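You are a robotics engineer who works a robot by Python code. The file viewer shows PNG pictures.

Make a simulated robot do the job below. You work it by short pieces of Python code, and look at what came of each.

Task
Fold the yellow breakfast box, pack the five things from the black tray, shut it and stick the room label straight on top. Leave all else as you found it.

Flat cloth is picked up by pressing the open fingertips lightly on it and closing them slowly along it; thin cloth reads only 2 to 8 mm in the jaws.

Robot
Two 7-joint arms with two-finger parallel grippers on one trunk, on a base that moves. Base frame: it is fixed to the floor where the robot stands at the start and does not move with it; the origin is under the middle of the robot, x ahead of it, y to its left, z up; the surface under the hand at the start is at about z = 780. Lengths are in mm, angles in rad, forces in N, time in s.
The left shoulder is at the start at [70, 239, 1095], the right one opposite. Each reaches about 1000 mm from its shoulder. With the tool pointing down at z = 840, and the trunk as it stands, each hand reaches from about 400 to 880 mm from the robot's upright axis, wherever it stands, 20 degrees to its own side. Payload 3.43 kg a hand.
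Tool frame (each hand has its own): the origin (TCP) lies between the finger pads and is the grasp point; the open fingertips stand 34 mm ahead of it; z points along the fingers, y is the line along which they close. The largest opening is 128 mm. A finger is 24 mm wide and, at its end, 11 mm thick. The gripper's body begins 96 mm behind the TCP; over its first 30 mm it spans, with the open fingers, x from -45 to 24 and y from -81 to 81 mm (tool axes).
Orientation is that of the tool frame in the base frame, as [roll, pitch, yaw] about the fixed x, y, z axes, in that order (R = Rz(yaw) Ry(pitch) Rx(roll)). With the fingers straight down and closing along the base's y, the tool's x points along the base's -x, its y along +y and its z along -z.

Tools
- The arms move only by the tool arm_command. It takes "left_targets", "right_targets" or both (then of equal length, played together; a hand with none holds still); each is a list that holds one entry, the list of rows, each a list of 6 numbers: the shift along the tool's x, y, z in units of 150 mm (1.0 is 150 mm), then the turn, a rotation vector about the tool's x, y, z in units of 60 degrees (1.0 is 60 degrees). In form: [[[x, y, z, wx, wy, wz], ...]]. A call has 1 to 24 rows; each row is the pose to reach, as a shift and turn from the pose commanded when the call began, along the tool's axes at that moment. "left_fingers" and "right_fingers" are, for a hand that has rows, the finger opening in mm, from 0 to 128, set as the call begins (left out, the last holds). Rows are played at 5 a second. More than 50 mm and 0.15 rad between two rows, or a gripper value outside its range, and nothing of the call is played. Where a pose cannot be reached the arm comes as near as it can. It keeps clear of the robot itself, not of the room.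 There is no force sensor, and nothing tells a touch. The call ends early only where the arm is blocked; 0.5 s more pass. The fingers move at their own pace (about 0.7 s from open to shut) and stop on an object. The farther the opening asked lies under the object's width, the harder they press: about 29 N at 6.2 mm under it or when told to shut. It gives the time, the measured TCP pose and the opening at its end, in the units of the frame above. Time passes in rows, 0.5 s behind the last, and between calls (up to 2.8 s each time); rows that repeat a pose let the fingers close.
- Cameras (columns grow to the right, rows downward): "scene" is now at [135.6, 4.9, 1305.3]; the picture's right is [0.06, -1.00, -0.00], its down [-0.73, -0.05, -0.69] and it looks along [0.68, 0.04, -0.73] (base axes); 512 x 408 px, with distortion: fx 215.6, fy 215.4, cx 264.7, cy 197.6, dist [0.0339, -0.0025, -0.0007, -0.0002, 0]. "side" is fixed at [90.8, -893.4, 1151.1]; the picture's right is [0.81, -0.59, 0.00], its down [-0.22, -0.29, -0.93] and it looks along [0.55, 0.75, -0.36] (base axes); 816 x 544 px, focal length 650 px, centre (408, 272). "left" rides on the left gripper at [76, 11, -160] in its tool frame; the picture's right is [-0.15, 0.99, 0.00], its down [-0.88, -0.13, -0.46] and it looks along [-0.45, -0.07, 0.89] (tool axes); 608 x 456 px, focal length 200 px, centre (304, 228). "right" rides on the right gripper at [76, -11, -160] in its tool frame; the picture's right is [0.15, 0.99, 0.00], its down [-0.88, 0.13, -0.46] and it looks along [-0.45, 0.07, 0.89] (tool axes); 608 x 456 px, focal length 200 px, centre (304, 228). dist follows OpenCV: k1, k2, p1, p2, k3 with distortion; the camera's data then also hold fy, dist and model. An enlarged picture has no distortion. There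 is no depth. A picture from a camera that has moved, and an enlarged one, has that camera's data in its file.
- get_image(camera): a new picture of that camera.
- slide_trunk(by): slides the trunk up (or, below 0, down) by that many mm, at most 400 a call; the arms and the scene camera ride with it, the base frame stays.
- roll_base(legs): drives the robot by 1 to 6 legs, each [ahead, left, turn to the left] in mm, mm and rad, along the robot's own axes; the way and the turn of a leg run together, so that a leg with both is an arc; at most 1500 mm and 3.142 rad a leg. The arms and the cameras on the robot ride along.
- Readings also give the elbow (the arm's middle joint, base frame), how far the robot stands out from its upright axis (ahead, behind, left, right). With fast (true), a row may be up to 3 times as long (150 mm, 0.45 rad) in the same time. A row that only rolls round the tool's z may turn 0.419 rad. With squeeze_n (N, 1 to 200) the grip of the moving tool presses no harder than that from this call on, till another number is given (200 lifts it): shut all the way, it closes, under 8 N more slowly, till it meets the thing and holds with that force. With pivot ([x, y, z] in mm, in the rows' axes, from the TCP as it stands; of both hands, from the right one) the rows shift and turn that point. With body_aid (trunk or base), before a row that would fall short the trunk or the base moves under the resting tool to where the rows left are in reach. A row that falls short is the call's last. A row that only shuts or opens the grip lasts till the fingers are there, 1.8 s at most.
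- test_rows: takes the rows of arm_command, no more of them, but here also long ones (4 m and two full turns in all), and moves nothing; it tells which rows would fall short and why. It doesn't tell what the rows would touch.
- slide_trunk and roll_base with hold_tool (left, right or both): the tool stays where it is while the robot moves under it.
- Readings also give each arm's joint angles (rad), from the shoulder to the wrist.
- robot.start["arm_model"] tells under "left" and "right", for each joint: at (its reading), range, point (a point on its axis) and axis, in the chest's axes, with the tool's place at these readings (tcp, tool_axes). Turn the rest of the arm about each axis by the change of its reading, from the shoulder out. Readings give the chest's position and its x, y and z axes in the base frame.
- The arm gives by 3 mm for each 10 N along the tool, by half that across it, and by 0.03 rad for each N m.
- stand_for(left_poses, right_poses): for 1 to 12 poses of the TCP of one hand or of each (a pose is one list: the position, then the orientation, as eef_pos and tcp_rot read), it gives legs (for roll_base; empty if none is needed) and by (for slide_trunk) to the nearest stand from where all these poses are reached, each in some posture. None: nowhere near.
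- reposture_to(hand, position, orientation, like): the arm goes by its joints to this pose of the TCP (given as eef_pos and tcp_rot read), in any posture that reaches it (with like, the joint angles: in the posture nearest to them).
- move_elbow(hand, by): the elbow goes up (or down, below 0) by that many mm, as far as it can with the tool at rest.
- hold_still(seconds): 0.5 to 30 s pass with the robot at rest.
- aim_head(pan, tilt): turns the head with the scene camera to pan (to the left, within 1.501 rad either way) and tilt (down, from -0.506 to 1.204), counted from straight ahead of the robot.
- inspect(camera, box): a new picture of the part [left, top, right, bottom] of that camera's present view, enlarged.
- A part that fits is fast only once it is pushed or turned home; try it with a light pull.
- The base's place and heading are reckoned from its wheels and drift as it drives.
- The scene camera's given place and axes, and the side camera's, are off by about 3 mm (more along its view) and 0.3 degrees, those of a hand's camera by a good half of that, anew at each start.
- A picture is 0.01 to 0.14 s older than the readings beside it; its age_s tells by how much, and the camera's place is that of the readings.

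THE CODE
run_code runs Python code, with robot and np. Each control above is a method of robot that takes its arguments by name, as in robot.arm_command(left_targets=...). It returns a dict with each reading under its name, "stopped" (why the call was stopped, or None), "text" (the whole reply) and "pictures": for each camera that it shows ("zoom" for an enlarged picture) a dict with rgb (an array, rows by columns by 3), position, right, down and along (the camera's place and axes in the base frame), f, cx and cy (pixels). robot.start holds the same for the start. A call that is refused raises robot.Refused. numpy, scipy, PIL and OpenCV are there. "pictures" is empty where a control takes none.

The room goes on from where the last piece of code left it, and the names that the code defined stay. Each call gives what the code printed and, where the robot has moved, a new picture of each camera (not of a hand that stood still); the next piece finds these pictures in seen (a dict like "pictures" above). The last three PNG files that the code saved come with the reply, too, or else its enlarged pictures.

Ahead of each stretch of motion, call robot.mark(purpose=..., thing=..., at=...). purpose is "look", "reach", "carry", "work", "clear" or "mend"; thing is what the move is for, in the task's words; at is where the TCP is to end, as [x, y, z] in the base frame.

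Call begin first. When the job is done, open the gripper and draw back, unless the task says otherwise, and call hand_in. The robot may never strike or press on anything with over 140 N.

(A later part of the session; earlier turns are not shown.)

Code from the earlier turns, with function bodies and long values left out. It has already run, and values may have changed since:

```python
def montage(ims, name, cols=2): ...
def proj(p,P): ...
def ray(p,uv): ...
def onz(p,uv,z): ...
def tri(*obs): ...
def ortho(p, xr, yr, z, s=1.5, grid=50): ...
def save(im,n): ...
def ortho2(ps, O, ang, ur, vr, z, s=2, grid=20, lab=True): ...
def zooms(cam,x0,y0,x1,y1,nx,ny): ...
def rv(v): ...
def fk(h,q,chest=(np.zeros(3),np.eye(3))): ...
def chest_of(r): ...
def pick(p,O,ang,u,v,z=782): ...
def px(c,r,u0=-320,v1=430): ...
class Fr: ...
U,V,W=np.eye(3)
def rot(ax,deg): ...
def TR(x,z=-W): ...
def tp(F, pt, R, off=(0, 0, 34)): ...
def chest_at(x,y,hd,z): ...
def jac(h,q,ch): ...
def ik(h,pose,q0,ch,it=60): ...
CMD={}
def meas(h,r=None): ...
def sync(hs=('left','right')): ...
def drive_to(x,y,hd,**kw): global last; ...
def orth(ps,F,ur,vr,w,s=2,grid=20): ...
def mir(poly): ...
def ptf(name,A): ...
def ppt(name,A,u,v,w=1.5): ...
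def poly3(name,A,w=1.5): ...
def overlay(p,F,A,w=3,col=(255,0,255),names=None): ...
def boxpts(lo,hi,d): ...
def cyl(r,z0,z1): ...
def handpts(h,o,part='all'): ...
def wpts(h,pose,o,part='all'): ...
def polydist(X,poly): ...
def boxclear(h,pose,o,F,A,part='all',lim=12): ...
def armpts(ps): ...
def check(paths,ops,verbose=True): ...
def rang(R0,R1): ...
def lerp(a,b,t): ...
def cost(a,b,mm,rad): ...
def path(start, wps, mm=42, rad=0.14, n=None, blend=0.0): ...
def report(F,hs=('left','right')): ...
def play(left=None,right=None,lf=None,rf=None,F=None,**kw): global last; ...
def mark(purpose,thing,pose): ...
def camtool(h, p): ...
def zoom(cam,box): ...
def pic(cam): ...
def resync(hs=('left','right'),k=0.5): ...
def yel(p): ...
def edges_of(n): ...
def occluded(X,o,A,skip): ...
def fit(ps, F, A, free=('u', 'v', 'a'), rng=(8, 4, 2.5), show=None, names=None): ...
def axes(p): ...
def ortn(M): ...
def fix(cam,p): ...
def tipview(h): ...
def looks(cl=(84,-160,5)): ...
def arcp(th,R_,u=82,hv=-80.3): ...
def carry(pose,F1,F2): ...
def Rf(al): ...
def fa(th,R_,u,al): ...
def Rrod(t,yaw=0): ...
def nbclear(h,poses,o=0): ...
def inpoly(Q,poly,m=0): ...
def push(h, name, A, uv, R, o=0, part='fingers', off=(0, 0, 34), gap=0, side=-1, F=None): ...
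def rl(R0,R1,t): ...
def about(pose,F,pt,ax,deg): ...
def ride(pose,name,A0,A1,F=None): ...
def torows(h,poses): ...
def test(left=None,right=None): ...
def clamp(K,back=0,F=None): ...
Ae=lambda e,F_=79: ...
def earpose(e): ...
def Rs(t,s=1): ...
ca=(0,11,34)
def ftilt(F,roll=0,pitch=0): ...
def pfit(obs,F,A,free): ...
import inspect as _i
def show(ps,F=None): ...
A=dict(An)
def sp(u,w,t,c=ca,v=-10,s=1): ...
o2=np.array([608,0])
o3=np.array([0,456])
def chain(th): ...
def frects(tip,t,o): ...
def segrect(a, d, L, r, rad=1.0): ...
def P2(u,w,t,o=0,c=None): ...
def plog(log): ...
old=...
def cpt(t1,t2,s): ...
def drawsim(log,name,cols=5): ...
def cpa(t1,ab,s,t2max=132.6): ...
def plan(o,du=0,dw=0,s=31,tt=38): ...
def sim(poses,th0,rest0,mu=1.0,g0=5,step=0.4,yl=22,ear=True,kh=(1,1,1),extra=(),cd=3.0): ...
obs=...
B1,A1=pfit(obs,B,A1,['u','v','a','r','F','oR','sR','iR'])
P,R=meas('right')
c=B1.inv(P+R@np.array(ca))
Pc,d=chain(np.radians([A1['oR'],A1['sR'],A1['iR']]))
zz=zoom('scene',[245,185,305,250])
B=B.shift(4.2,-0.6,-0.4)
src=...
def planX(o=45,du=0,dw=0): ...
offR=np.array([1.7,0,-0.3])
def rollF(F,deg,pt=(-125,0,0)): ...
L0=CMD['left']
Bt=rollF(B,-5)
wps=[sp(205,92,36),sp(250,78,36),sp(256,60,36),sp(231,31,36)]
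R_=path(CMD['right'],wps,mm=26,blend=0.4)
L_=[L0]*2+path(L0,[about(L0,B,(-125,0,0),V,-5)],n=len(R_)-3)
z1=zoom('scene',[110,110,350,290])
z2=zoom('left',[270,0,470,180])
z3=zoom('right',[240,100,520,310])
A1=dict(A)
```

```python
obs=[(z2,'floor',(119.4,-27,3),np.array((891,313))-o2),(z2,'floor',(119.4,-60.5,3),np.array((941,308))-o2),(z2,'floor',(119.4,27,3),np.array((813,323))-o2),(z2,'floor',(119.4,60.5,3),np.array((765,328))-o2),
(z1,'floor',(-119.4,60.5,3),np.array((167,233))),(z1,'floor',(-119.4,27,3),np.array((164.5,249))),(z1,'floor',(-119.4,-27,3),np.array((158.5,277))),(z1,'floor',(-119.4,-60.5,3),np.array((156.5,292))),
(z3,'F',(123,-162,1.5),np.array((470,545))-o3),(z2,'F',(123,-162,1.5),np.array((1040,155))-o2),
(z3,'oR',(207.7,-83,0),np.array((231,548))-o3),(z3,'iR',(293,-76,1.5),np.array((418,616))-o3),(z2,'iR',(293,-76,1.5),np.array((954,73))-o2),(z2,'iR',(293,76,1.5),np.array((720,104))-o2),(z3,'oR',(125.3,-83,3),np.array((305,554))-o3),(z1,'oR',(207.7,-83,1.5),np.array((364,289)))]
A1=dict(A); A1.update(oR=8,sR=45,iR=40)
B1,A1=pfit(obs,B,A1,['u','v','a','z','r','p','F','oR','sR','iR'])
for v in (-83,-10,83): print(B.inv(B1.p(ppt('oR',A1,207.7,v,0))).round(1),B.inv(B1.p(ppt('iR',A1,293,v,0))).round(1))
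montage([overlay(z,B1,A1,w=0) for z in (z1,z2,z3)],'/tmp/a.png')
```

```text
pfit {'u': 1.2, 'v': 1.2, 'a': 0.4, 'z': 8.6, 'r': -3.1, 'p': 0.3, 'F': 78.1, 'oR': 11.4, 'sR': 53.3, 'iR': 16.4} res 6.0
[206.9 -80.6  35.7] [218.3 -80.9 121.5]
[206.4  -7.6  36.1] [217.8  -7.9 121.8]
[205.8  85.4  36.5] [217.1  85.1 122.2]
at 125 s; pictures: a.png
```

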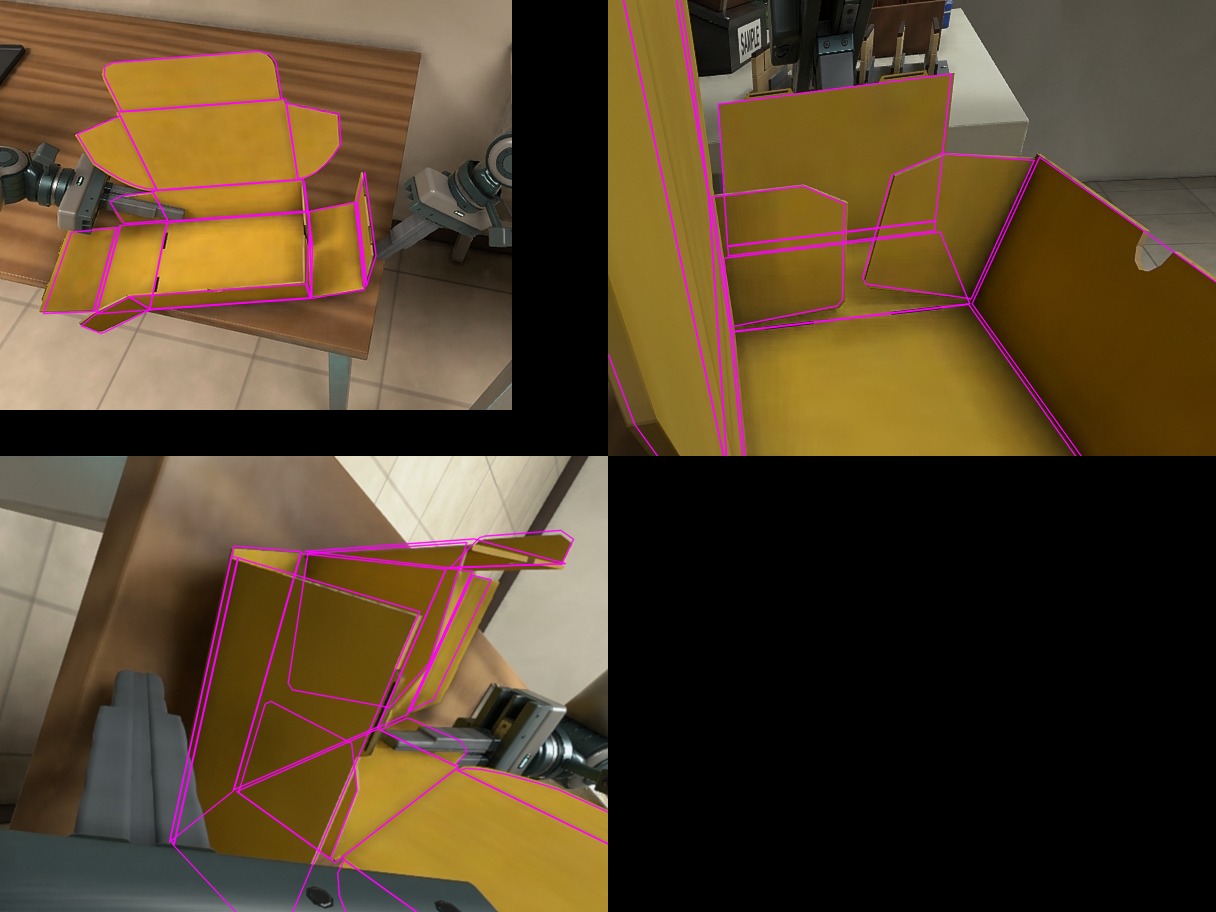

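```python
src=src.replace("rest=np.clip(rest,0.59*(th-Y),0.59*(th+Y))","rest=np.maximum(rest,0.51*th)"); exec(src)
def planY(o=45,du=0,dw=0):
    f=lambda u,w,t,o_=0,c=None: P2(u+du,w+dw,t,o_,c)
    pl=[f(230,12,39),f(200,-2,39),f(191,10,39),f(182,28,38),f(168,42,38),f(153,53,38)]
    pl.append((pl[-1][0],38,o))
    pl+=[f(129,82,38,o),f(122,95,38,o),f(106,99,38,o),f(134,63,38,o,'cB'),f(129,58,33,o,'cB'),f(128.5,48,23,o,'cB'),f(128.5,40,12,o,'cB'),f(128.5,33,0,o,'cB'),f(128,30,0,27,'cB'),f(128,30,0,12,'cB')]
    return pl
for mu,kh,du,dw in ((0.02,(1,1,1),0,0),(0.02,(1,.6,.6),3,2),(1.0,(1,1,1),0,0),(1.0,(1,.6,.6),-1.5,-2)):
    pl=planY(45,du,dw); lg,th,rs=sim(pl,[11,37,33],[12,37,33],mu,kh=kh,tab=-20,g0=1); print(mu,rs.round()); plog(lg)
    if du==3: drawsim(lg,'/tmp/a.png')
old2=old
for mu in (0.02,0.5,1.0):
  for kh in ((1,1,1),(1,.6,.6)):
    lg,th,rs=sim(old,[0,0,0],[0,0,0],mu,ear=False,kh=kh,g0=1); print(mu,kh); plog([lg[4],lg[-1]])
```

```text
0.02 [46. 44. 46.]
   [11. 37. 33.] abs 81.0 [0.0]
   [19. 37. 33.] abs 89.0 [(0, 0, 82, 0.1, 0.0), (1, 0, 0, 0.1, 0.0), 0.1]
   [33. 37. 33.] abs 103.0 [(0, 0, 82, 0.2, -0.0), (1, 0, 0, 0.2, -0.0), 0.2]
   [47. 37. 33.] abs 117.0 [(0, 0, 82, 0.3, -0.0), (1, 0, 0, 0.3, -0.0), 0.3]
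   [63. 37. 33.] abs 133.0 [(0, 0, 59, 1.0, -0.0), 1.0]
   [82. 37. 33.] abs 153.0 [(0, 0, 66, 1.1, -0.0), 1.1]
   [88. 37. 33.] abs 159.0 [(0, 0, 81, 0.9, -0.0), (0, 4, 5, 0.2, -0.0), 1.1]
   [86. 42. 33.] abs 160.0 [(1, 0, 6, 0.6, -0.0), (2, 0, 0, 0.6, -0.0), 1.2]
   [70. 52. 47.] abs 169.0 [(0, 2, 68, 0.4, 0.0), (2, 0, 38, 0.6, 0.0), 2.9]
   [83. 50. 44.] abs 177.0 [(0, 2, 62, 0.8, 0.0), (2, 0, 34, 0.5, 0.0), 0.8]
   [87. 54. 49.] abs 190.0 [(0, 2, 57, 1.0, 0.0), (2, 0, 34, 0.8, -0.0), 1.0]
   [87. 65. 59.] abs 211.0 [(0, 2, 47, 1.5, 0.0), (2, 0, 42, 1.1, -0.0), 1.5]
   [87. 70. 67.] abs 224.0 [(0, 2, 39, 0.8, 0.0), (2, 0, 54, 1.2, -0.0), (2, 4, 5, 1.3, -0.3), 1.8]
   [89. 73. 73.] abs 235.0 [(0, 3, 82, 0.5, 0.0), (0, 4, 5, 0.8, -0.0), (1, 3, 0, 0.5, 0.0), (2, 0, 65, 1.0, -0.0), 2.1]
   [89. 82. 80.] abs 251.0 [(0, 3, 82, 0.7, 0.0), (0, 4, 5, 1.2, -0.0), (1, 3, 0, 0.6, 0.0), (2, 0, 58, 1.2, 0.0), 1.2]
   [90. 87. 91.] abs 267.0 [(0, 4, 5, 1.7, -0.0), (2, 0, 53, 1.6, 0.0), (2, 4, 3, 1.7, -0.3), 1.7]
0.02 [46. 45. 47.]
   [11. 37. 33.] abs 81.0 [0.0]
   [18. 37. 33.] abs 88.0 [(0, 0, 82, 0.1, 0.0), (1, 0, 0, 0.1, 0.0), 0.1]
   [32. 37. 33.] abs 102.0 [(0, 0, 82, 0.2, -0.0), (1, 0, 0, 0.2, -0.0), 0.2]
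   [46. 37. 33.] abs 116.0 [(0, 0, 82, 0.3, -0.0), (1, 0, 0, 0.2, -0.0), 0.3]
   [61. 37. 33.] abs 132.0 [(0, 0, 63, 0.9, -0.0), 0.9]
   [80. 37. 33.] abs 151.0 [(0, 0, 69, 1.0, -0.0), 1.0]
   [86. 37. 33.] abs 157.0 [(0, 0, 82, 0.5, -0.0), (1, 0, 0, 0.4, -0.0), 1.0]
   [75. 50. 38.] abs 163.0 [(2, 0, 8, 1.8, -0.0), 2.3]
   [68. 51. 46.] abs 164.0 [(0, 2, 71, 0.5, 0.0), (2, 0, 39, 0.3, 0.0), 1.5]
   [80. 49. 44.] abs 173.0 [(0, 2, 65, 0.9, 0.0), (2, 0, 35, 0.3, 0.0), 0.9]
   [84. 54. 48.] abs 187.0 [(0, 2, 59, 1.0, 0.0), (2, 0, 35, 0.5, -0.0), 1.0]
   [84. 61. 62.] abs 208.0 [(2, 0, 43, 1.6, -0.0), (2, 4, 9, 3.9, -0.2), 3.9]
   [87. 66. 72.] abs 225.0 [(2, 0, 51, 1.0, -0.0), (2, 4, 6, 2.3, -0.3), 4.8]
   [88. 71. 77.] abs 236.0 [(0, 4, 5, 0.1, -0.0), (2, 0, 62, 0.8, -0.0), (2, 4, 4, 1.6, -0.3), 2.3]
   [89. 79. 86.] abs 254.0 [(0, 4, 5, 1.1, -0.0), (2, 0, 55, 0.9, 0.0), (2, 4, 4, 1.6, -0.3), 1.7]
   [89. 86. 92.] abs 267.0 [(0, 3, 82, 1.1, -0.0), (1, 3, 0, 0.3, -0.0), (2, 0, 13, 0.9, -0.0), 3.1]
1.0 [47. 41. 49.]
   [11. 37. 33.] abs 81.0 [0.0]
   [19. 37. 33.] abs 88.0 [(0, 0, 82, 0.3, 1.0), (1, 0, 0, 0.3, 1.0), 0.3]
   [33. 37. 33.] abs 103.0 [(0, 0, 82, 0.1, -1.0), (1, 0, 0, 0.1, -1.0), 0.3]
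   [47. 37. 33.] abs 117.0 [(0, 0, 82, 0.2, -0.5), (1, 0, 0, 0.2, -0.5), 0.3]
   [63. 37. 33.] abs 133.0 [(0, 0, 59, 1.0, -1.0), 1.0]
   [82. 37. 33.] abs 153.0 [(0, 0, 66, 1.1, -1.0), 1.1]
   [88. 37. 33.] abs 159.0 [(0, 0, 81, 0.9, -1.0), (0, 4, 5, 0.2, -0.0), 1.1]
   [86. 41. 33.] abs 160.0 [(1, 0, 6, 1.1, 0.5), (2, 0, 0, 1.2, 0.1), 1.5]
   [87. 45. 38.] abs 170.0 [(2, 0, 12, 0.7, -0.9), 2.1]
   [88. 49. 42.] abs 179.0 [(2, 0, 25, 0.6, -1.0), 28.6]
   [90. 55. 47.] abs 191.0 [(0, 4, 80, 0.2, -0.0), (2, 0, 30, 0.8, -1.0), 2.0]
   [89. 66. 57.] abs 213.0 [(0, 4, 5, 1.1, -0.0), (2, 0, 40, 1.1, -1.0), 2.0]
   [87. 73. 64.] abs 224.0 [(2, 0, 53, 1.1, -1.0), (2, 4, 4, 0.3, -0.3), 1.1]
   [89. 77. 69.] abs 235.0 [(0, 3, 82, 0.2, 1.0), (0, 4, 5, 0.9, -0.0), (1, 3, 0, 0.2, 1.0), (2, 0, 64, 0.9, -1.0), 1.1]
   [89. 78. 85.] abs 251.0 [(0, 3, 82, 0.9, 1.0), (0, 4, 5, 1.1, -0.0), (1, 3, 0, 0.9, 1.0), (2, 0, 58, 1.3, 1.0), 1.3]
   [90. 81. 97.] abs 267.0 [(0, 4, 5, 1.7, -0.0), (2, 0, 54, 1.7, 1.0), (2, 4, 4, 2.0, -0.3), 2.2]
1.0 [46. 43. 47.]
   [11. 37. 33.] abs 81.0 [0.0]
   [18. 37. 33.] abs 88.0 [(0, 0, 82, 0.3, 1.0), (1, 0, 0, 0.3, 1.0), 0.3]
   [33. 37. 33.] abs 103.0 [(0, 0, 82, 0.1, -1.0), (1, 0, 0, 0.1, -1.0), 0.3]
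   [47. 37. 33.] abs 117.0 [(0, 0, 82, 0.2, -0.5), (1, 0, 0, 0.2, -0.4), 0.3]
   [63. 37. 33.] abs 134.0 [(0, 0, 57, 1.0, -1.0), 1.0]
   [83. 37. 33.] abs 154.0 [(0, 0, 64, 1.1, -1.0), 1.1]
   [89. 37. 33.] abs 160.0 [(0, 0, 79, 1.1, -1.0), (0, 4, 5, 1.2, -0.0), 1.2]
   [88. 43. 33.] abs 164.0 [(0, 4, 5, 0.2, 0.0), (1, 0, 6, 0.9, 0.4), (2, 0, 0, 0.9, -0.1), 7.3]
   [88. 50. 39.] abs 177.0 [(2, 0, 11, 0.8, -0.8), 3.4]
   [84. 50. 46.] abs 180.0 [(0, 2, 60, 1.5, 1.0), (2, 0, 33, 0.4, 1.0), 1.5]
   [89. 56. 49.] abs 194.0 [(0, 2, 55, 0.5, 1.0), (0, 4, 5, 0.9, 0.0), (2, 0, 33, 0.5, -1.0), 1.4]
   [89. 67. 58.] abs 214.0 [(0, 2, 45, 0.8, 1.0), (0, 4, 5, 1.3, 0.0), (2, 0, 42, 0.6, -1.0), 1.3]
   [89. 73. 64.] abs 227.0 [(0, 2, 37, 1.2, 1.0), (0, 4, 5, 1.2, 0.0), (2, 0, 53, 0.6, -1.0), 1.3]
   [90. 77. 69.] abs 236.0 [(0, 2, 69, 0.1, 1.0), (0, 3, 82, 0.4, 1.0), (0, 4, 5, 1.8, -0.0), (1, 3, 0, 0.2, 1.0), (2, 0, 66, 0.5, -1.0), 1.8]
   [90. 78. 84.] abs 252.0 [(0, 2, 27, 2.7, 1.0), (0, 3, 67, 2.2, 1.0), (0, 4, 80, 2.8, 0.0), (1, 3, 0, 2.1, 1.0), (2, 0, 60, 0.7, 1.0), 2.8]
   [90. 83. 93.] abs 267.0 [(0, 2, 27, 2.7, 1.0), (0, 3, 67, 2.3, 1.0), (0, 4, 80, 2.8, 0.0), (1, 3, 0, 2.1, 1.0), (2, 0, 56, 0.9, 1.0), 2.8]
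0.02 (1, 1, 1)
   [21. 12. 11.] abs 44.0 [(2, 0, 79, 0.1, 0.0), 0.1]
   [46. 11. 10.] abs 68.0 [(0, 0, 82, 0.2, 0.0), (1, 0, 0, 0.2, 0.0), (2, 1, 24, 0.2, 0.0), 0.2]
0.02 (1, 0.6, 0.6)
   [16. 16. 15.] abs 47.0 [(2, 0, 79, 0.1, 0.0), 0.1]
   [46. 11. 10.] abs 68.0 [(0, 0, 82, 0.2, 0.0), (1, 0, 0, 0.2, 0.0), (2, 1, 24, 0.0, 0.0), 0.2]
0.5 (1, 1, 1)
   [19. 13. 12.] abs 45.0 [(2, 0, 79, 0.2, 0.5), 0.2]
   [46. 11. 10.] abs 68.0 [(0, 0, 82, 0.2, 0.5), (1, 0, 0, 0.2, 0.5), (2, 1, 24, 0.2, 0.5), 0.2]
0.5 (1, 0.6, 0.6)
   [14. 18. 17.] abs 49.0 [(2, 0, 79, 0.1, 0.5), 0.1]
   [13. 72. 58.] abs 144.0 [(2, 2, 17, 1.7, -0.5), 1.9]
1.0 (1, 1, 1)
   [17. 15. 15.] abs 47.0 [(2, 0, 79, 0.2, 1.0), 0.2]
   [13. 68. 62.] abs 143.0 [(2, 0, 30, 0.5, -1.0), (2, 2, 19, 1.9, -0.2), 1.9]
1.0 (1, 0.6, 0.6)
   [11. 21. 20.] abs 51.0 [(2, 0, 79, 0.1, 1.0), 0.2]
   [ 2. 65. 64.] abs 131.0 [(2, 0, 52, 0.6, 0.2), 0.6]
at 125 s; pictures: a.png
```

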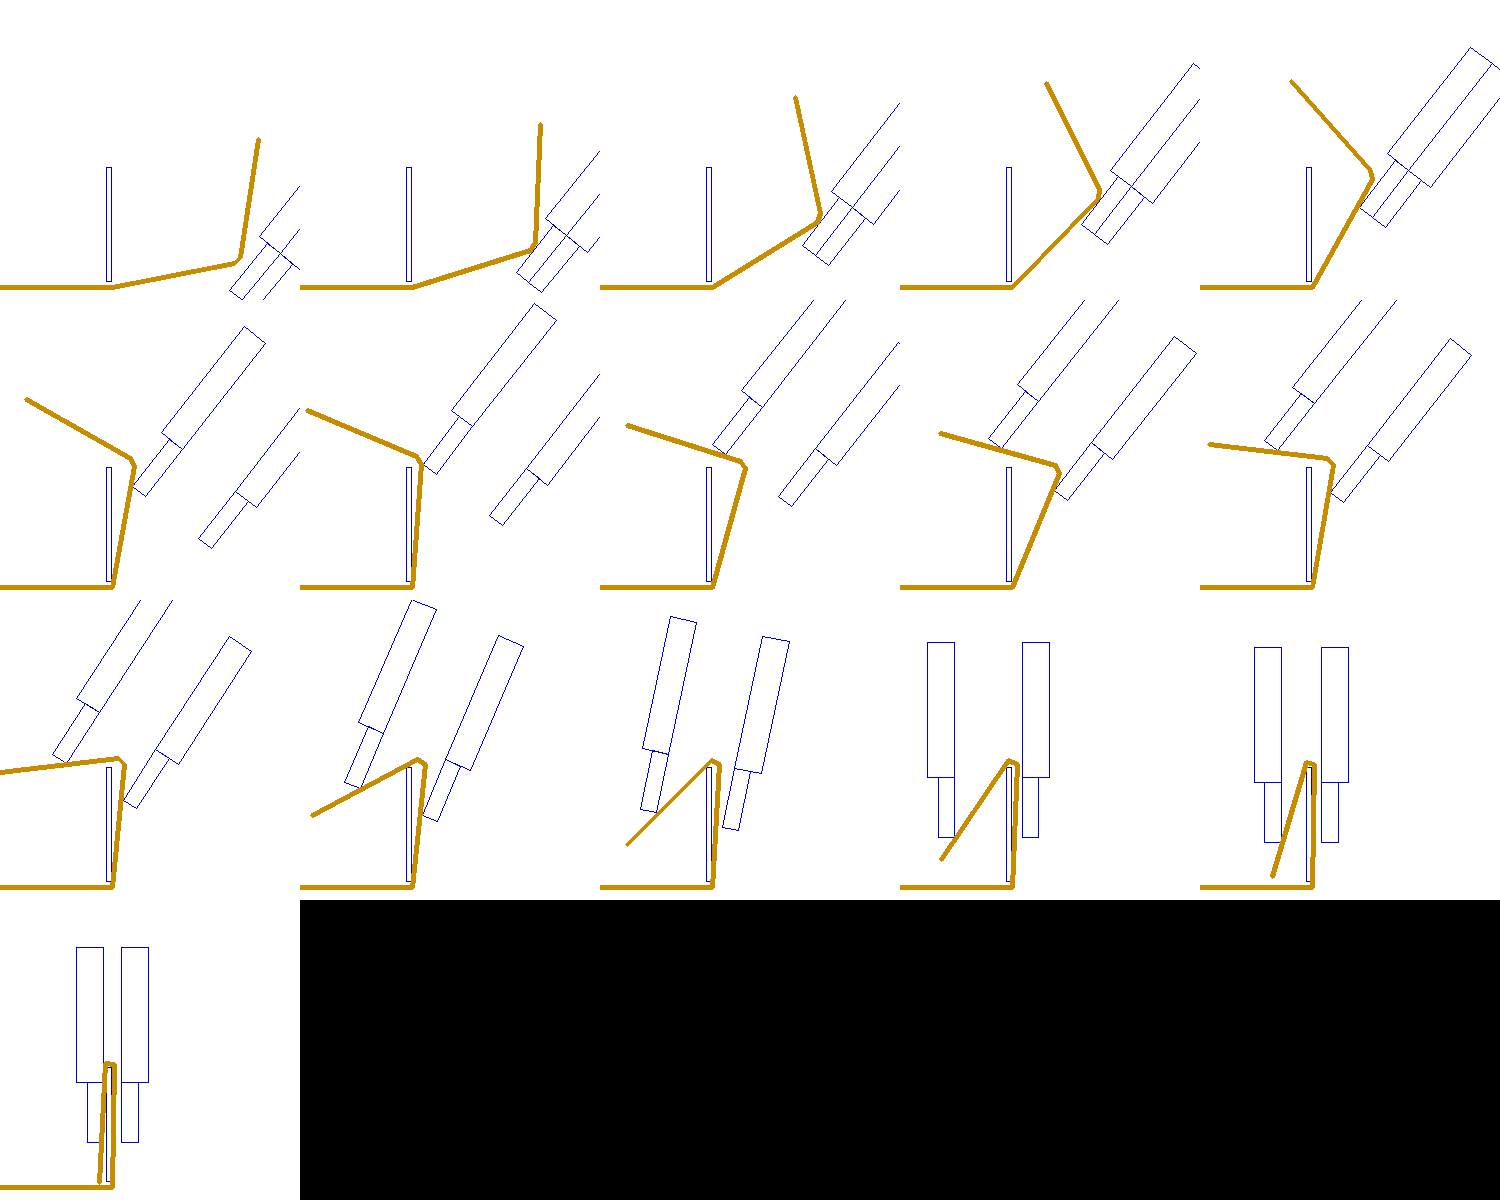

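```python
wps=[sp(203,19.5,36),sp(192,24,36),sp(183,35,37),sp(168,46,38),sp(153,53,38)]
R_=path(CMD['right'],wps,mm=17,blend=0.3)
n=len(R_); L_=[CMD['left']]*(n-3)+path(CMD['left'],[L0],n=3)
print(n); show(R_)
if test(L_,R_):
    mark('work','right side wall of the box',R_[-1])
    play(L_,R_,F=B)
z1=zoom('scene',[110,110,350,290]); z2=zoom('left',[270,0,470,180]); z3=zoom('right',[240,100,520,310])
A1=dict(A); A1.update(oR=63,sR=37,iR=33)
montage([z['rgb'] for z in (z1,z2,z3)],'/tmp/b.png'); montage([overlay(z,B,A1,w=0) for z in (z1,z2,z3)],'/tmp/a.png')
```

```text
6
[244.3 -10.   46.6] [-0.59 -0.   -0.81] [-0.81  0.    0.59]
[230.3 -10.   42. ] [-0.59 -0.   -0.81] [-0.81  0.    0.59]
[217.5 -10.   47.9] [-0.59 -0.   -0.81] [-0.81  0.    0.59]
[206.9 -10.   58.4] [-0.61 -0.   -0.8 ] [-0.8   0.    0.61]
[194.4 -10.   66.8] [-0.61 -0.   -0.79] [-0.79 -0.    0.61]
[180.9 -10.   73.3] [-0.62 -0.   -0.79] [-0.79  0.    0.62]
every row is in reach
t 127.2 ["left joints allow a turn about the tool's z of: [4.538, -1.571]", "right joints allow a turn about the tool's z of: [6.283, -0.873]"]
left tip [-86.2  83.8  26. ] meas-cmd [-2.  -1.1  0.9] rot [-0.3 -0.3 -0.1] open 2.6 q [0.67, 0.831, -0.867, 1.23, 2.215, -1.234, 1.531] elbow [-396. -236.  236.]
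right tip [159.9 -11.9  45.1] meas-cmd [-0.2 -1.8 -1.3] rot [-0.2 -0.2 -0.1] open 0.1 q [1.513, 0.583, -2.077, 1.888, -1.471, 0.457, -2.063] elbow [ 604. -115.  430.]
at 127 s; pictures: scene, right, left, side, b.png, a.png
```

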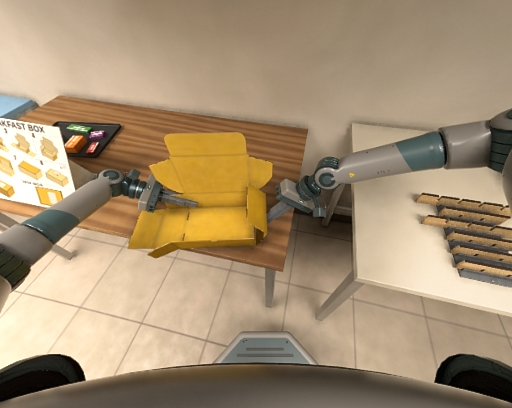

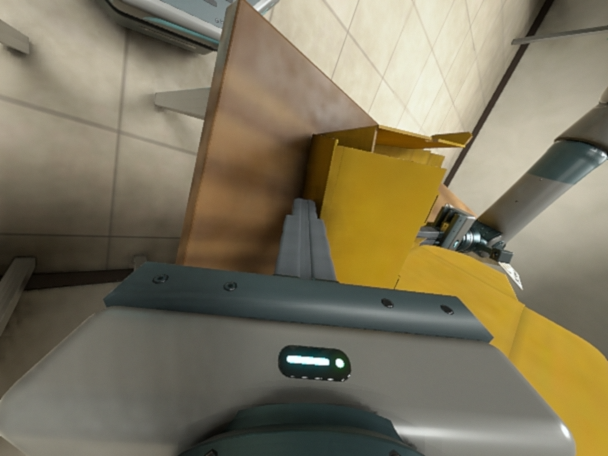

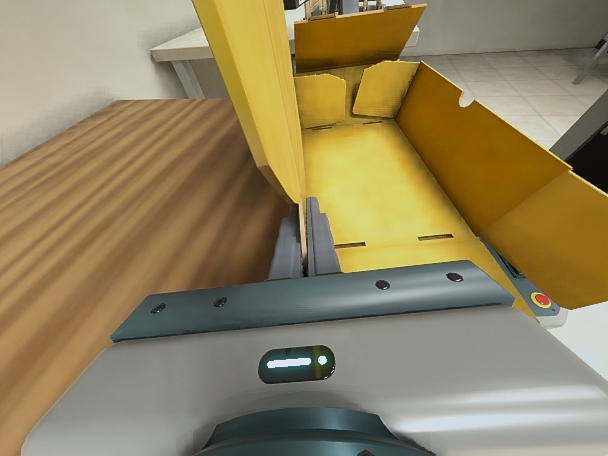

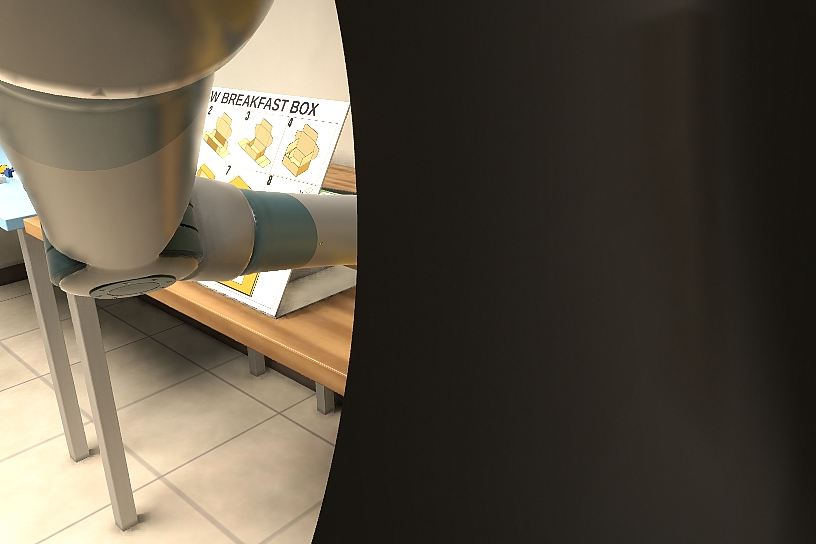

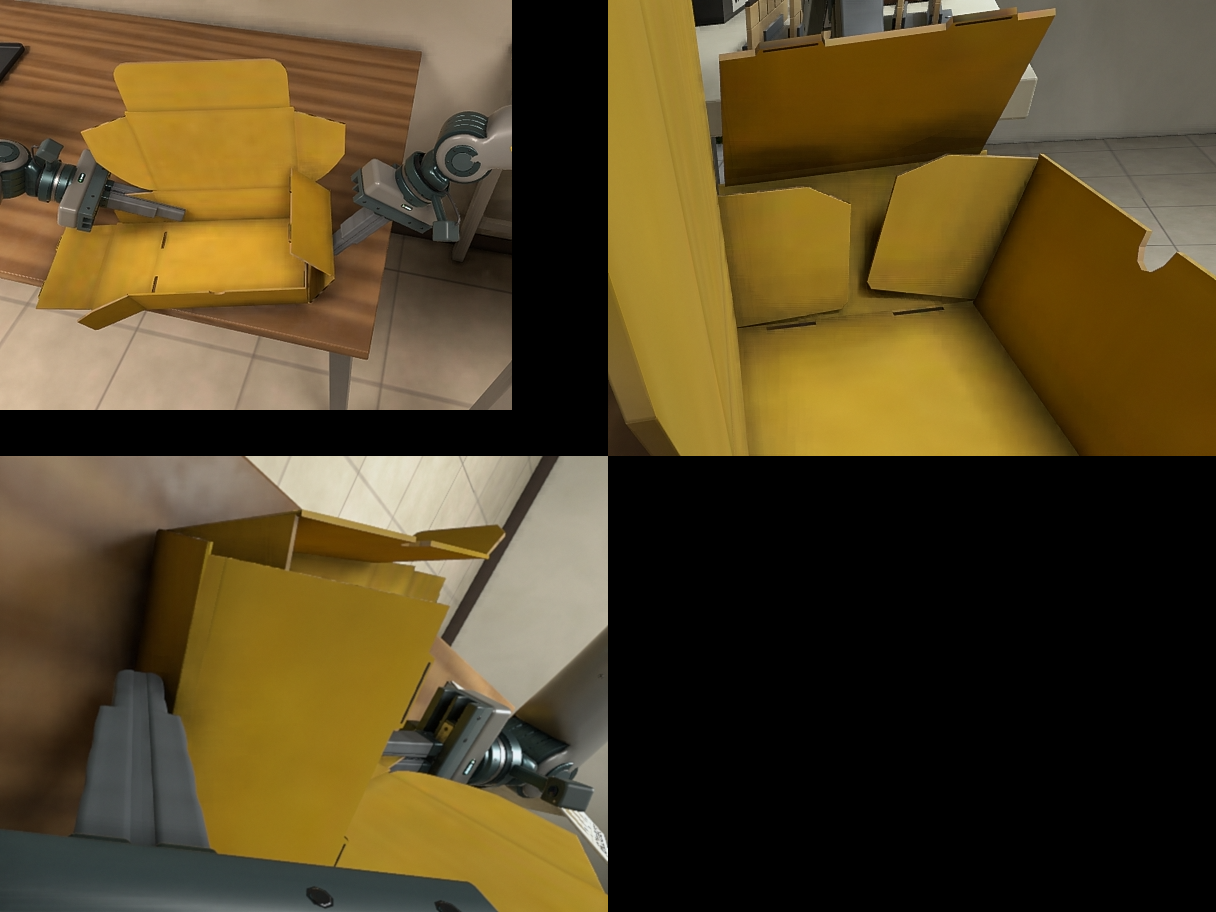

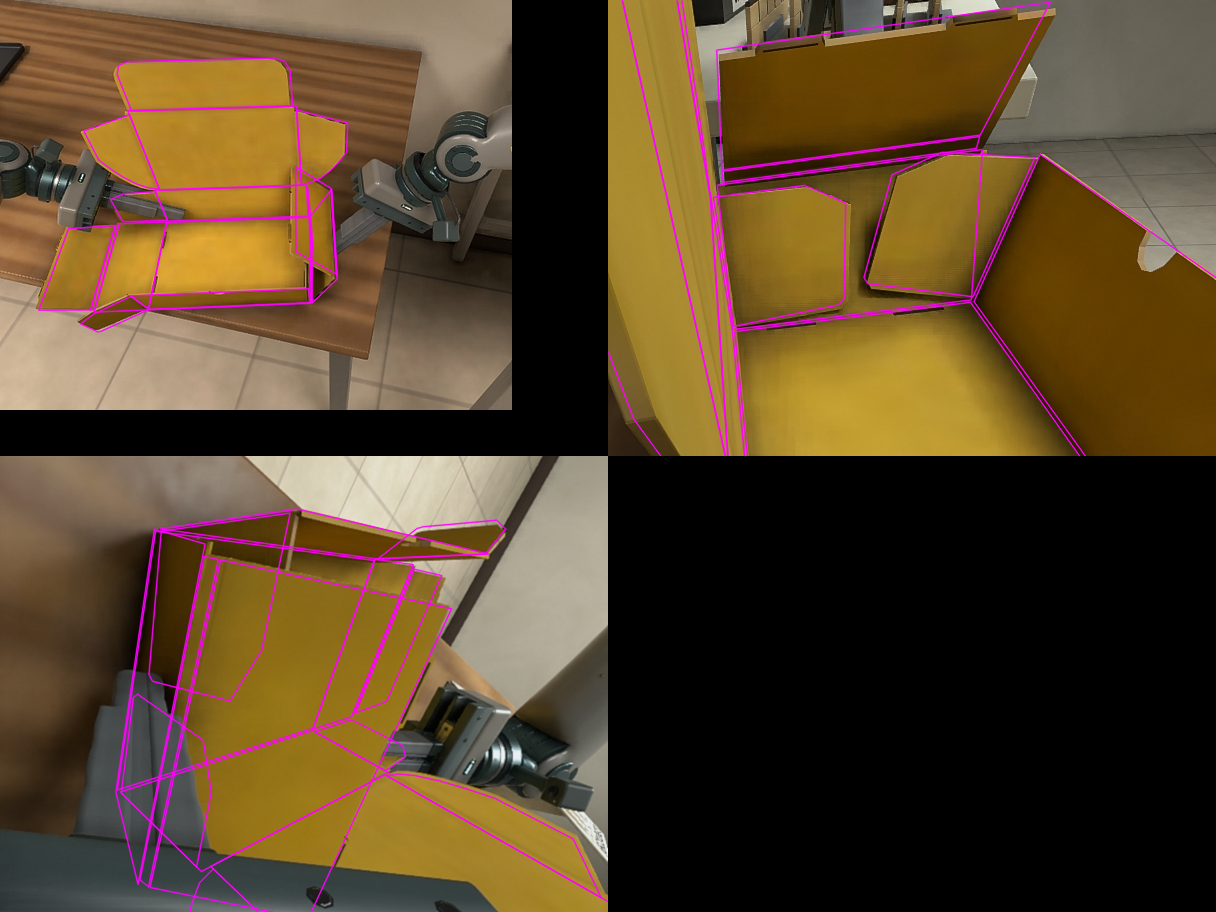

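```python
obs=[(z2,'floor',(119.4,-27,3),np.array((894,314))-o2),(z2,'floor',(119.4,-60.5,3),np.array((944,308))-o2),(z2,'floor',(119.4,27,3),np.array((816,323))-o2),(z2,'floor',(119.4,60.5,3),np.array((768,328))-o2),
(z1,'floor',(-119.4,60.5,3),np.array((165,232))),(z1,'floor',(-119.4,27,3),np.array((163,248))),(z1,'floor',(-119.4,-27,3),np.array((156.5,276))),(z1,'floor',(-119.4,-60.5,3),np.array((154,292))),
(z3,'F',(123,-162,1.5),np.array((300,511))-o3),(z2,'F',(123,-162,1.5),np.array((1043,155))-o2),
(z3,'oR',(207.7,-83,1.5),np.array((209,541))-o3),(z3,'iR',(293,-76,0),np.array((447,606))-o3),(z2,'iR',(293,-76,0),np.array((1055,9))-o2),(z2,'iR',(293,76,0),np.array((720,54))-o2),(z3,'oR',(125.3,-83,0),np.array((158,531))-o3)]
B1,A1=pfit(obs,B,A1,['u','v','a','r','F','oR','iR'])
def hp(p,v=-10,s=1,F=None,off=None):
    tip,t,o=p; return tp(F or B,np.array([s*tip[0],v,tip[1]])-(offR if off is None else off),Rs(t,s))
```

```text
pfit {'u': -2.3, 'v': 0.2, 'a': -0.4, 'r': 0.1, 'F': 78.0, 'oR': 62.0, 'iR': 35.0} res 4.9
at 127 s; pictures: none, as the robot has not moved
```

```python
B=B.shift(-2,0,-0.3); offR=np.array([1,-0.5,-0.7])
o=45
pl=[P2(135,68,38,o),P2(130,84,38,o),P2(121,97,38,o),P2(105,100,38,o),P2(134,63,38,o,'cB'),P2(129.5,58,33,o,'cB'),P2(129,48,23,o,'cB'),P2(129,41,12,o,'cB'),P2(129,36,0,o,'cB')]
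R_=[hp(pl[0])]+path(hp(pl[0]),[hp(p) for p in pl[1:]],mm=15,rad=0.11,blend=0.25)
print(len(R_)); show(R_); check({'right':R_},{'right':o})
A1=dict(A); A1.update(oR=89,sR=70,iR=70)
print([{k:v for k,v in boxclear('right',p,o,B,A1).items() if k[-1]!='R' or k=='wR'} for p in R_[::2]])
if test(None,R_):
    mark('work','right inner wall of the box',R_[-1])
    play(None,R_,rf=o,F=B)
report(B,['left'])
z1=zoom('scene',[110,110,350,290]); z2=zoom('left',[270,0,470,180]); z3=zoom('right',[200,100,480,310])
montage([z['rgb'] for z in (z1,z2,z3)],'/tmp/b.png'); montage([overlay(z,B,A1,w=0) for z in (z1,z2,z3)],'/tmp/a.png')
```

```text
12
[181.3  -9.5  74.9] [-0.62 -0.   -0.79] [-0.79  0.    0.62]
[177.1  -9.5  88.2] [-0.62 -0.   -0.79] [-0.79  0.    0.62]
[169.9  -9.5 100.2] [-0.62 -0.   -0.79] [-0.79  0.    0.62]
[157.9  -9.5 105.6] [-0.62 -0.   -0.79] [-0.79  0.    0.62]
[144.1  -9.5 105.7] [-0.62 -0.   -0.79] [-0.79  0.    0.62]
[132.1  -9.5 101.8] [-0.58 -0.   -0.81] [-0.81 -0.    0.58]
[125.5  -9.5  95.8] [-0.49  0.   -0.87] [-0.87 -0.    0.49]
[121.1  -9.5  89.5] [-0.4  -0.   -0.92] [-0.92  0.    0.4 ]
[117.   -9.5  84.4] [-0.3   0.   -0.95] [-0.95 -0.    0.3 ]
[113.   -9.5  79.5] [-0.2  -0.   -0.98] [-0.98 -0.    0.2 ]
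[109.2  -9.5  75.1] [-0.1   0.   -0.99] [-0.99  0.    0.1 ]
[105.5  -9.5  70.7] [ 0.  0. -1.] [-1.  0.  0.]
check 12 rows {'hh': 163.8, 'arm': 277.7, 'sign': 107.7, 'ik': 0.1} {'left': array([ 0.67,  0.82, -0.87,  1.21,  2.21, -1.23,  1.53]), 'right': array([ 1.71,  0.02, -2.21,  1.69, -1.48,  0.93, -1.59])}
[{}, {}, {}, {}, {}, {}]
every row is in reach
STOPPED stopped in row 12 (right hand): the arm was blocked; the commanded pose is now the measured one time_s: 129.9
left_eef_pos: [593.9, -472.2, 821.2]
left_tcp_rot: [3.04, -1.107, -1.023]
left_opening: 2.8
left_joint angles: [0.696, 0.827, -0.867, 1.159, 2.213, -1.309, 1.494]
left_elbow: [194.0, -391.9, 1018.5]
right_eef_pos: [630.1, -753.6, 878.6]
right_tcp_rot: [2.881, -0.006, -2.659]
right_opening: 40.8
right_joint angles: [1.716, 0.255, -2.143, 1.859, -1.562, 0.757, -1.635]
right_elbow: [745.7, -1084.8, 1286.5]
right joints allow a turn about the tool's z of: [4.887, -1.222]
trunk travel left (down, up): [-725.0, 215.0]
robot x, y, heading: [164.3, -1002.5, 0.437]
stands out: [679.0, 299.0, 622.0, 395.0]
chest position: [168.8, -997.0, 1242.3]
chest axes: [[0.9062, 0.4228, -0.0047], [-0.4228, 0.9062, -0.0002], [0.0042, 0.0022, 1.0]]
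head pan, tilt: [0.002, 0.899]
stopped in row 12 (right hand): the arm was blocked; the commanded pose is now the measured one
left tip [-104.7   87.    26.1] meas-cmd [-21.9   3.3   1.2] rot [-0.6  0.2 -1.5] open 2.8 q [0.696, 0.827, -0.867, 1.159, 2.213, -1.309, 1.494] elbow [-390. -230.  238.]
right tip [122.8  -8.9  65.7] meas-cmd [0. 0. 0.] rot [0. 0. 0.] open 40.8 q [1.716, 0.255, -2.143, 1.859, -1.562, 0.757, -1.635] elbow [479. -58. 506.]
left tip [-104.7   87.    26.1] meas-cmd [-21.9   3.3   1.2] rot [-0.6  0.2 -1.5] open 2.8 q [0.696, 0.827, -0.867, 1.159, 2.213, -1.309, 1.494] elbow [-390. -230.  238.]
at 130 s; pictures: scene, right, left, side, b.png, a.png
```

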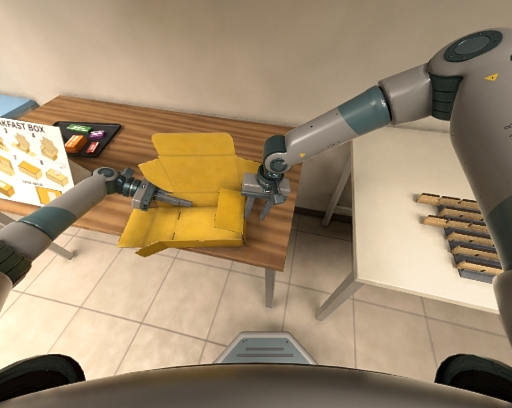

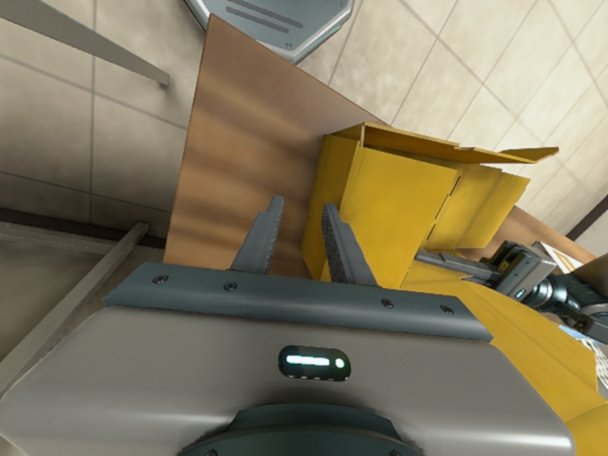

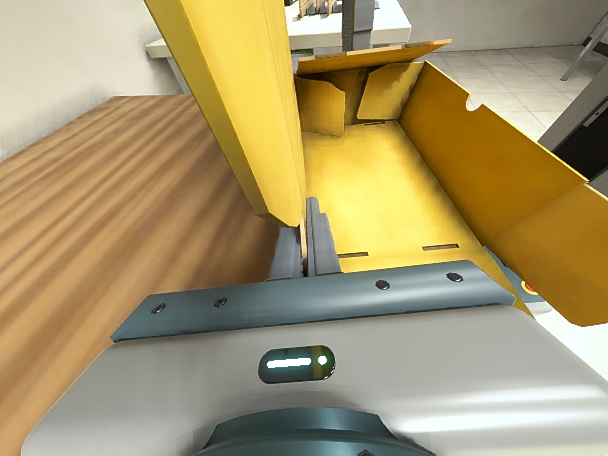

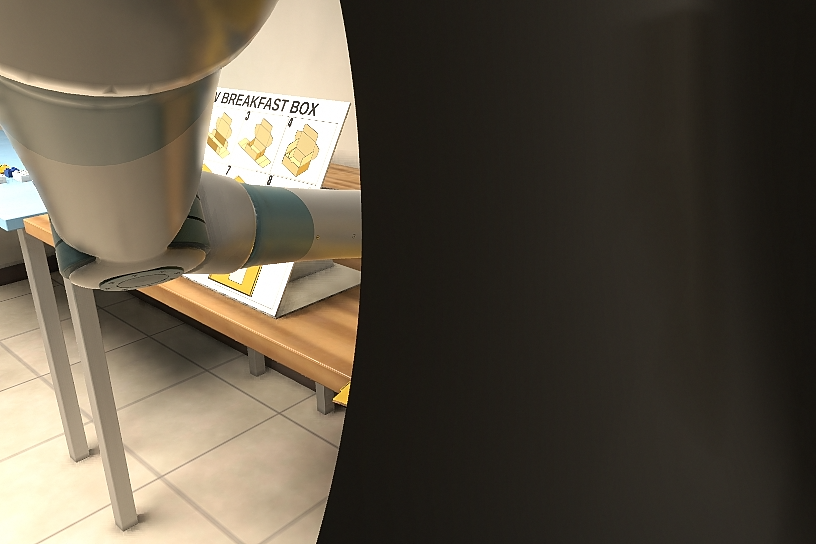

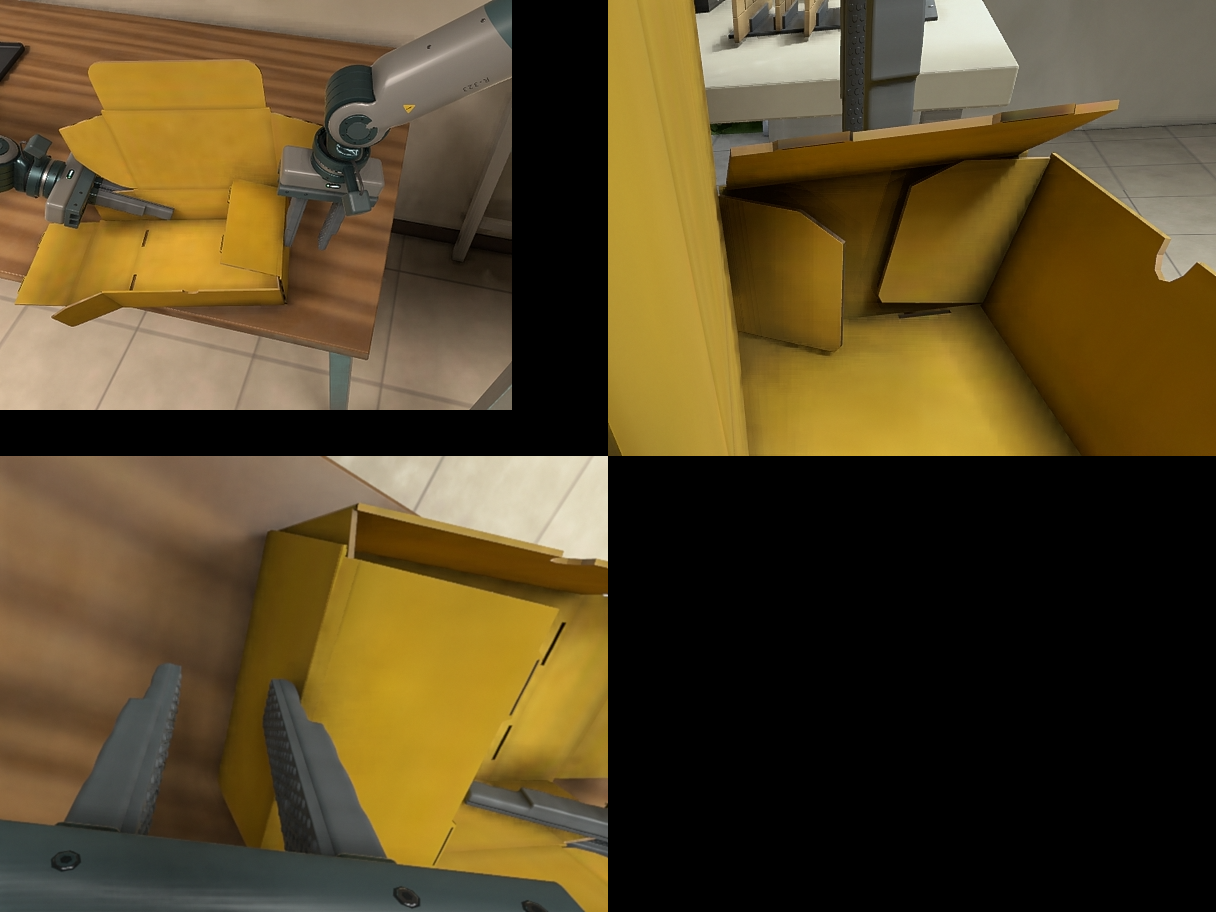

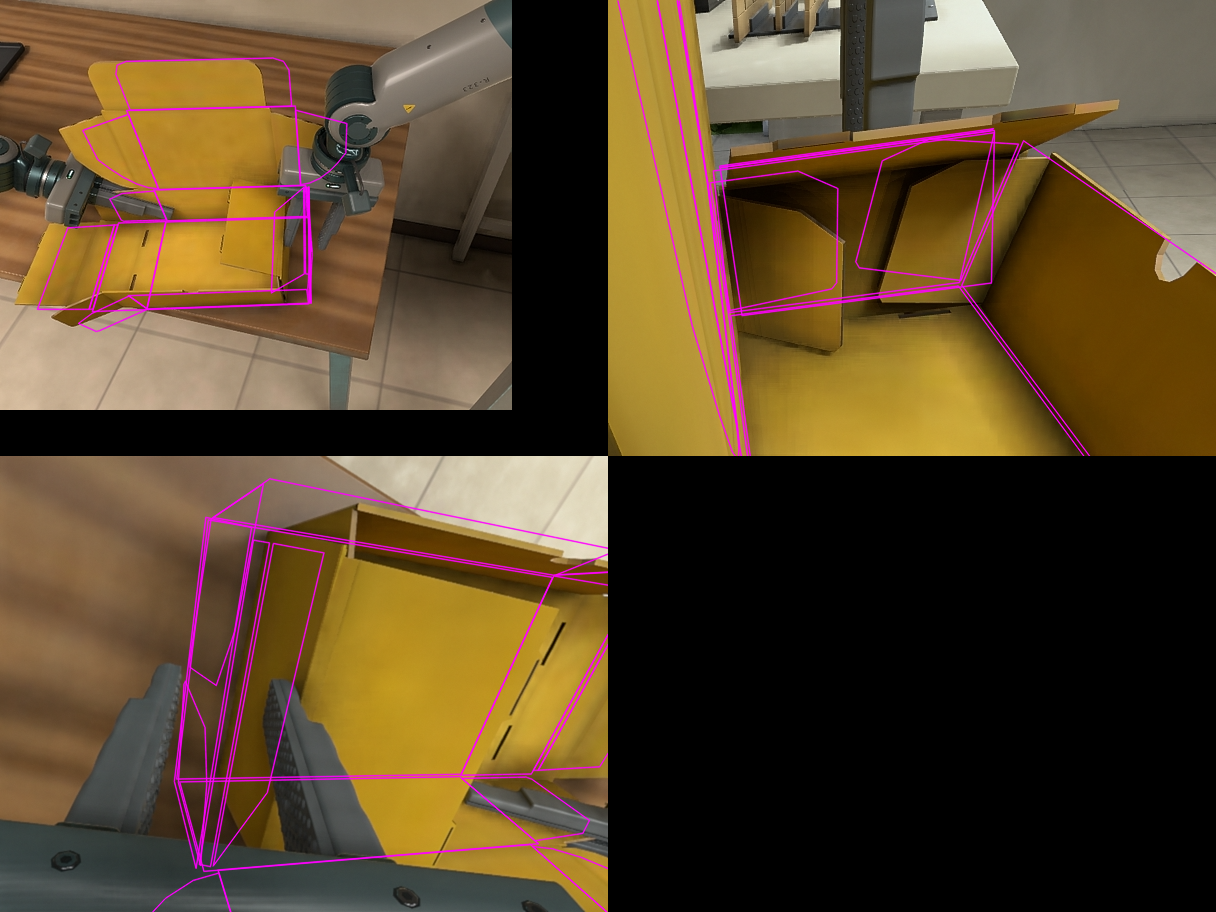

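```python
r=robot.get_image(camera='scene'); print(r['text'][:1200])
```

```text
taken
at 131 s; pictures: none, as the robot has not moved
```

```python
print(B.inv(CMD['right'][0]+CMD['right'][1]@np.array([0,33.5,34])))
R_=path(CMD['right'],[hp(P2(112,72,20,45)),hp(P2(133,66,42,45))],mm=14,rad=0.13,blend=0.3)
print(len(R_))
if test(None,R_):
    mark('mend','right side wall of the box',R_[-1])
    play(None,R_,F=B)
report(B,['left'])
z1=zoom('scene',[110,110,350,290]); z2=zoom('left',[270,0,470,180]); z3=zoom('right',[240,100,520,310])
A1=dict(A); A1.update(oR=72,sR=37,iR=33)
montage([z['rgb'] for z in (z1,z2,z3)],'/tmp/b.png'); montage([overlay(z,B.shift(-14,0),A1,w=0) for z in (z1,z2,z3)],'/tmp/a.png')
```

```text
[90.44 -9.04 74.38]
5
every row is in reach
t 133.0 ["right joints allow a turn about the tool's z of: [6.283, -0.873]"]
right tip [156.6 -13.6  45.3] meas-cmd [-0.1 -4.2  0.8] rot [ 0.1  0.4 -0. ] open 39.8 q [1.449, 0.618, -2.035, 1.881, -1.424, 0.407, -2.162] elbow [ 617. -123.  406.]
left tip [-102.3   87.2   26.3] meas-cmd [-19.5   3.3   1.5] rot [-0.7  0.4 -1. ] open 2.9 q [0.689, 0.826, -0.867, 1.162, 2.21, -1.295, 1.497] elbow [-387. -233.  240.]
at 133 s; pictures: scene, right, side, b.png, a.png
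```

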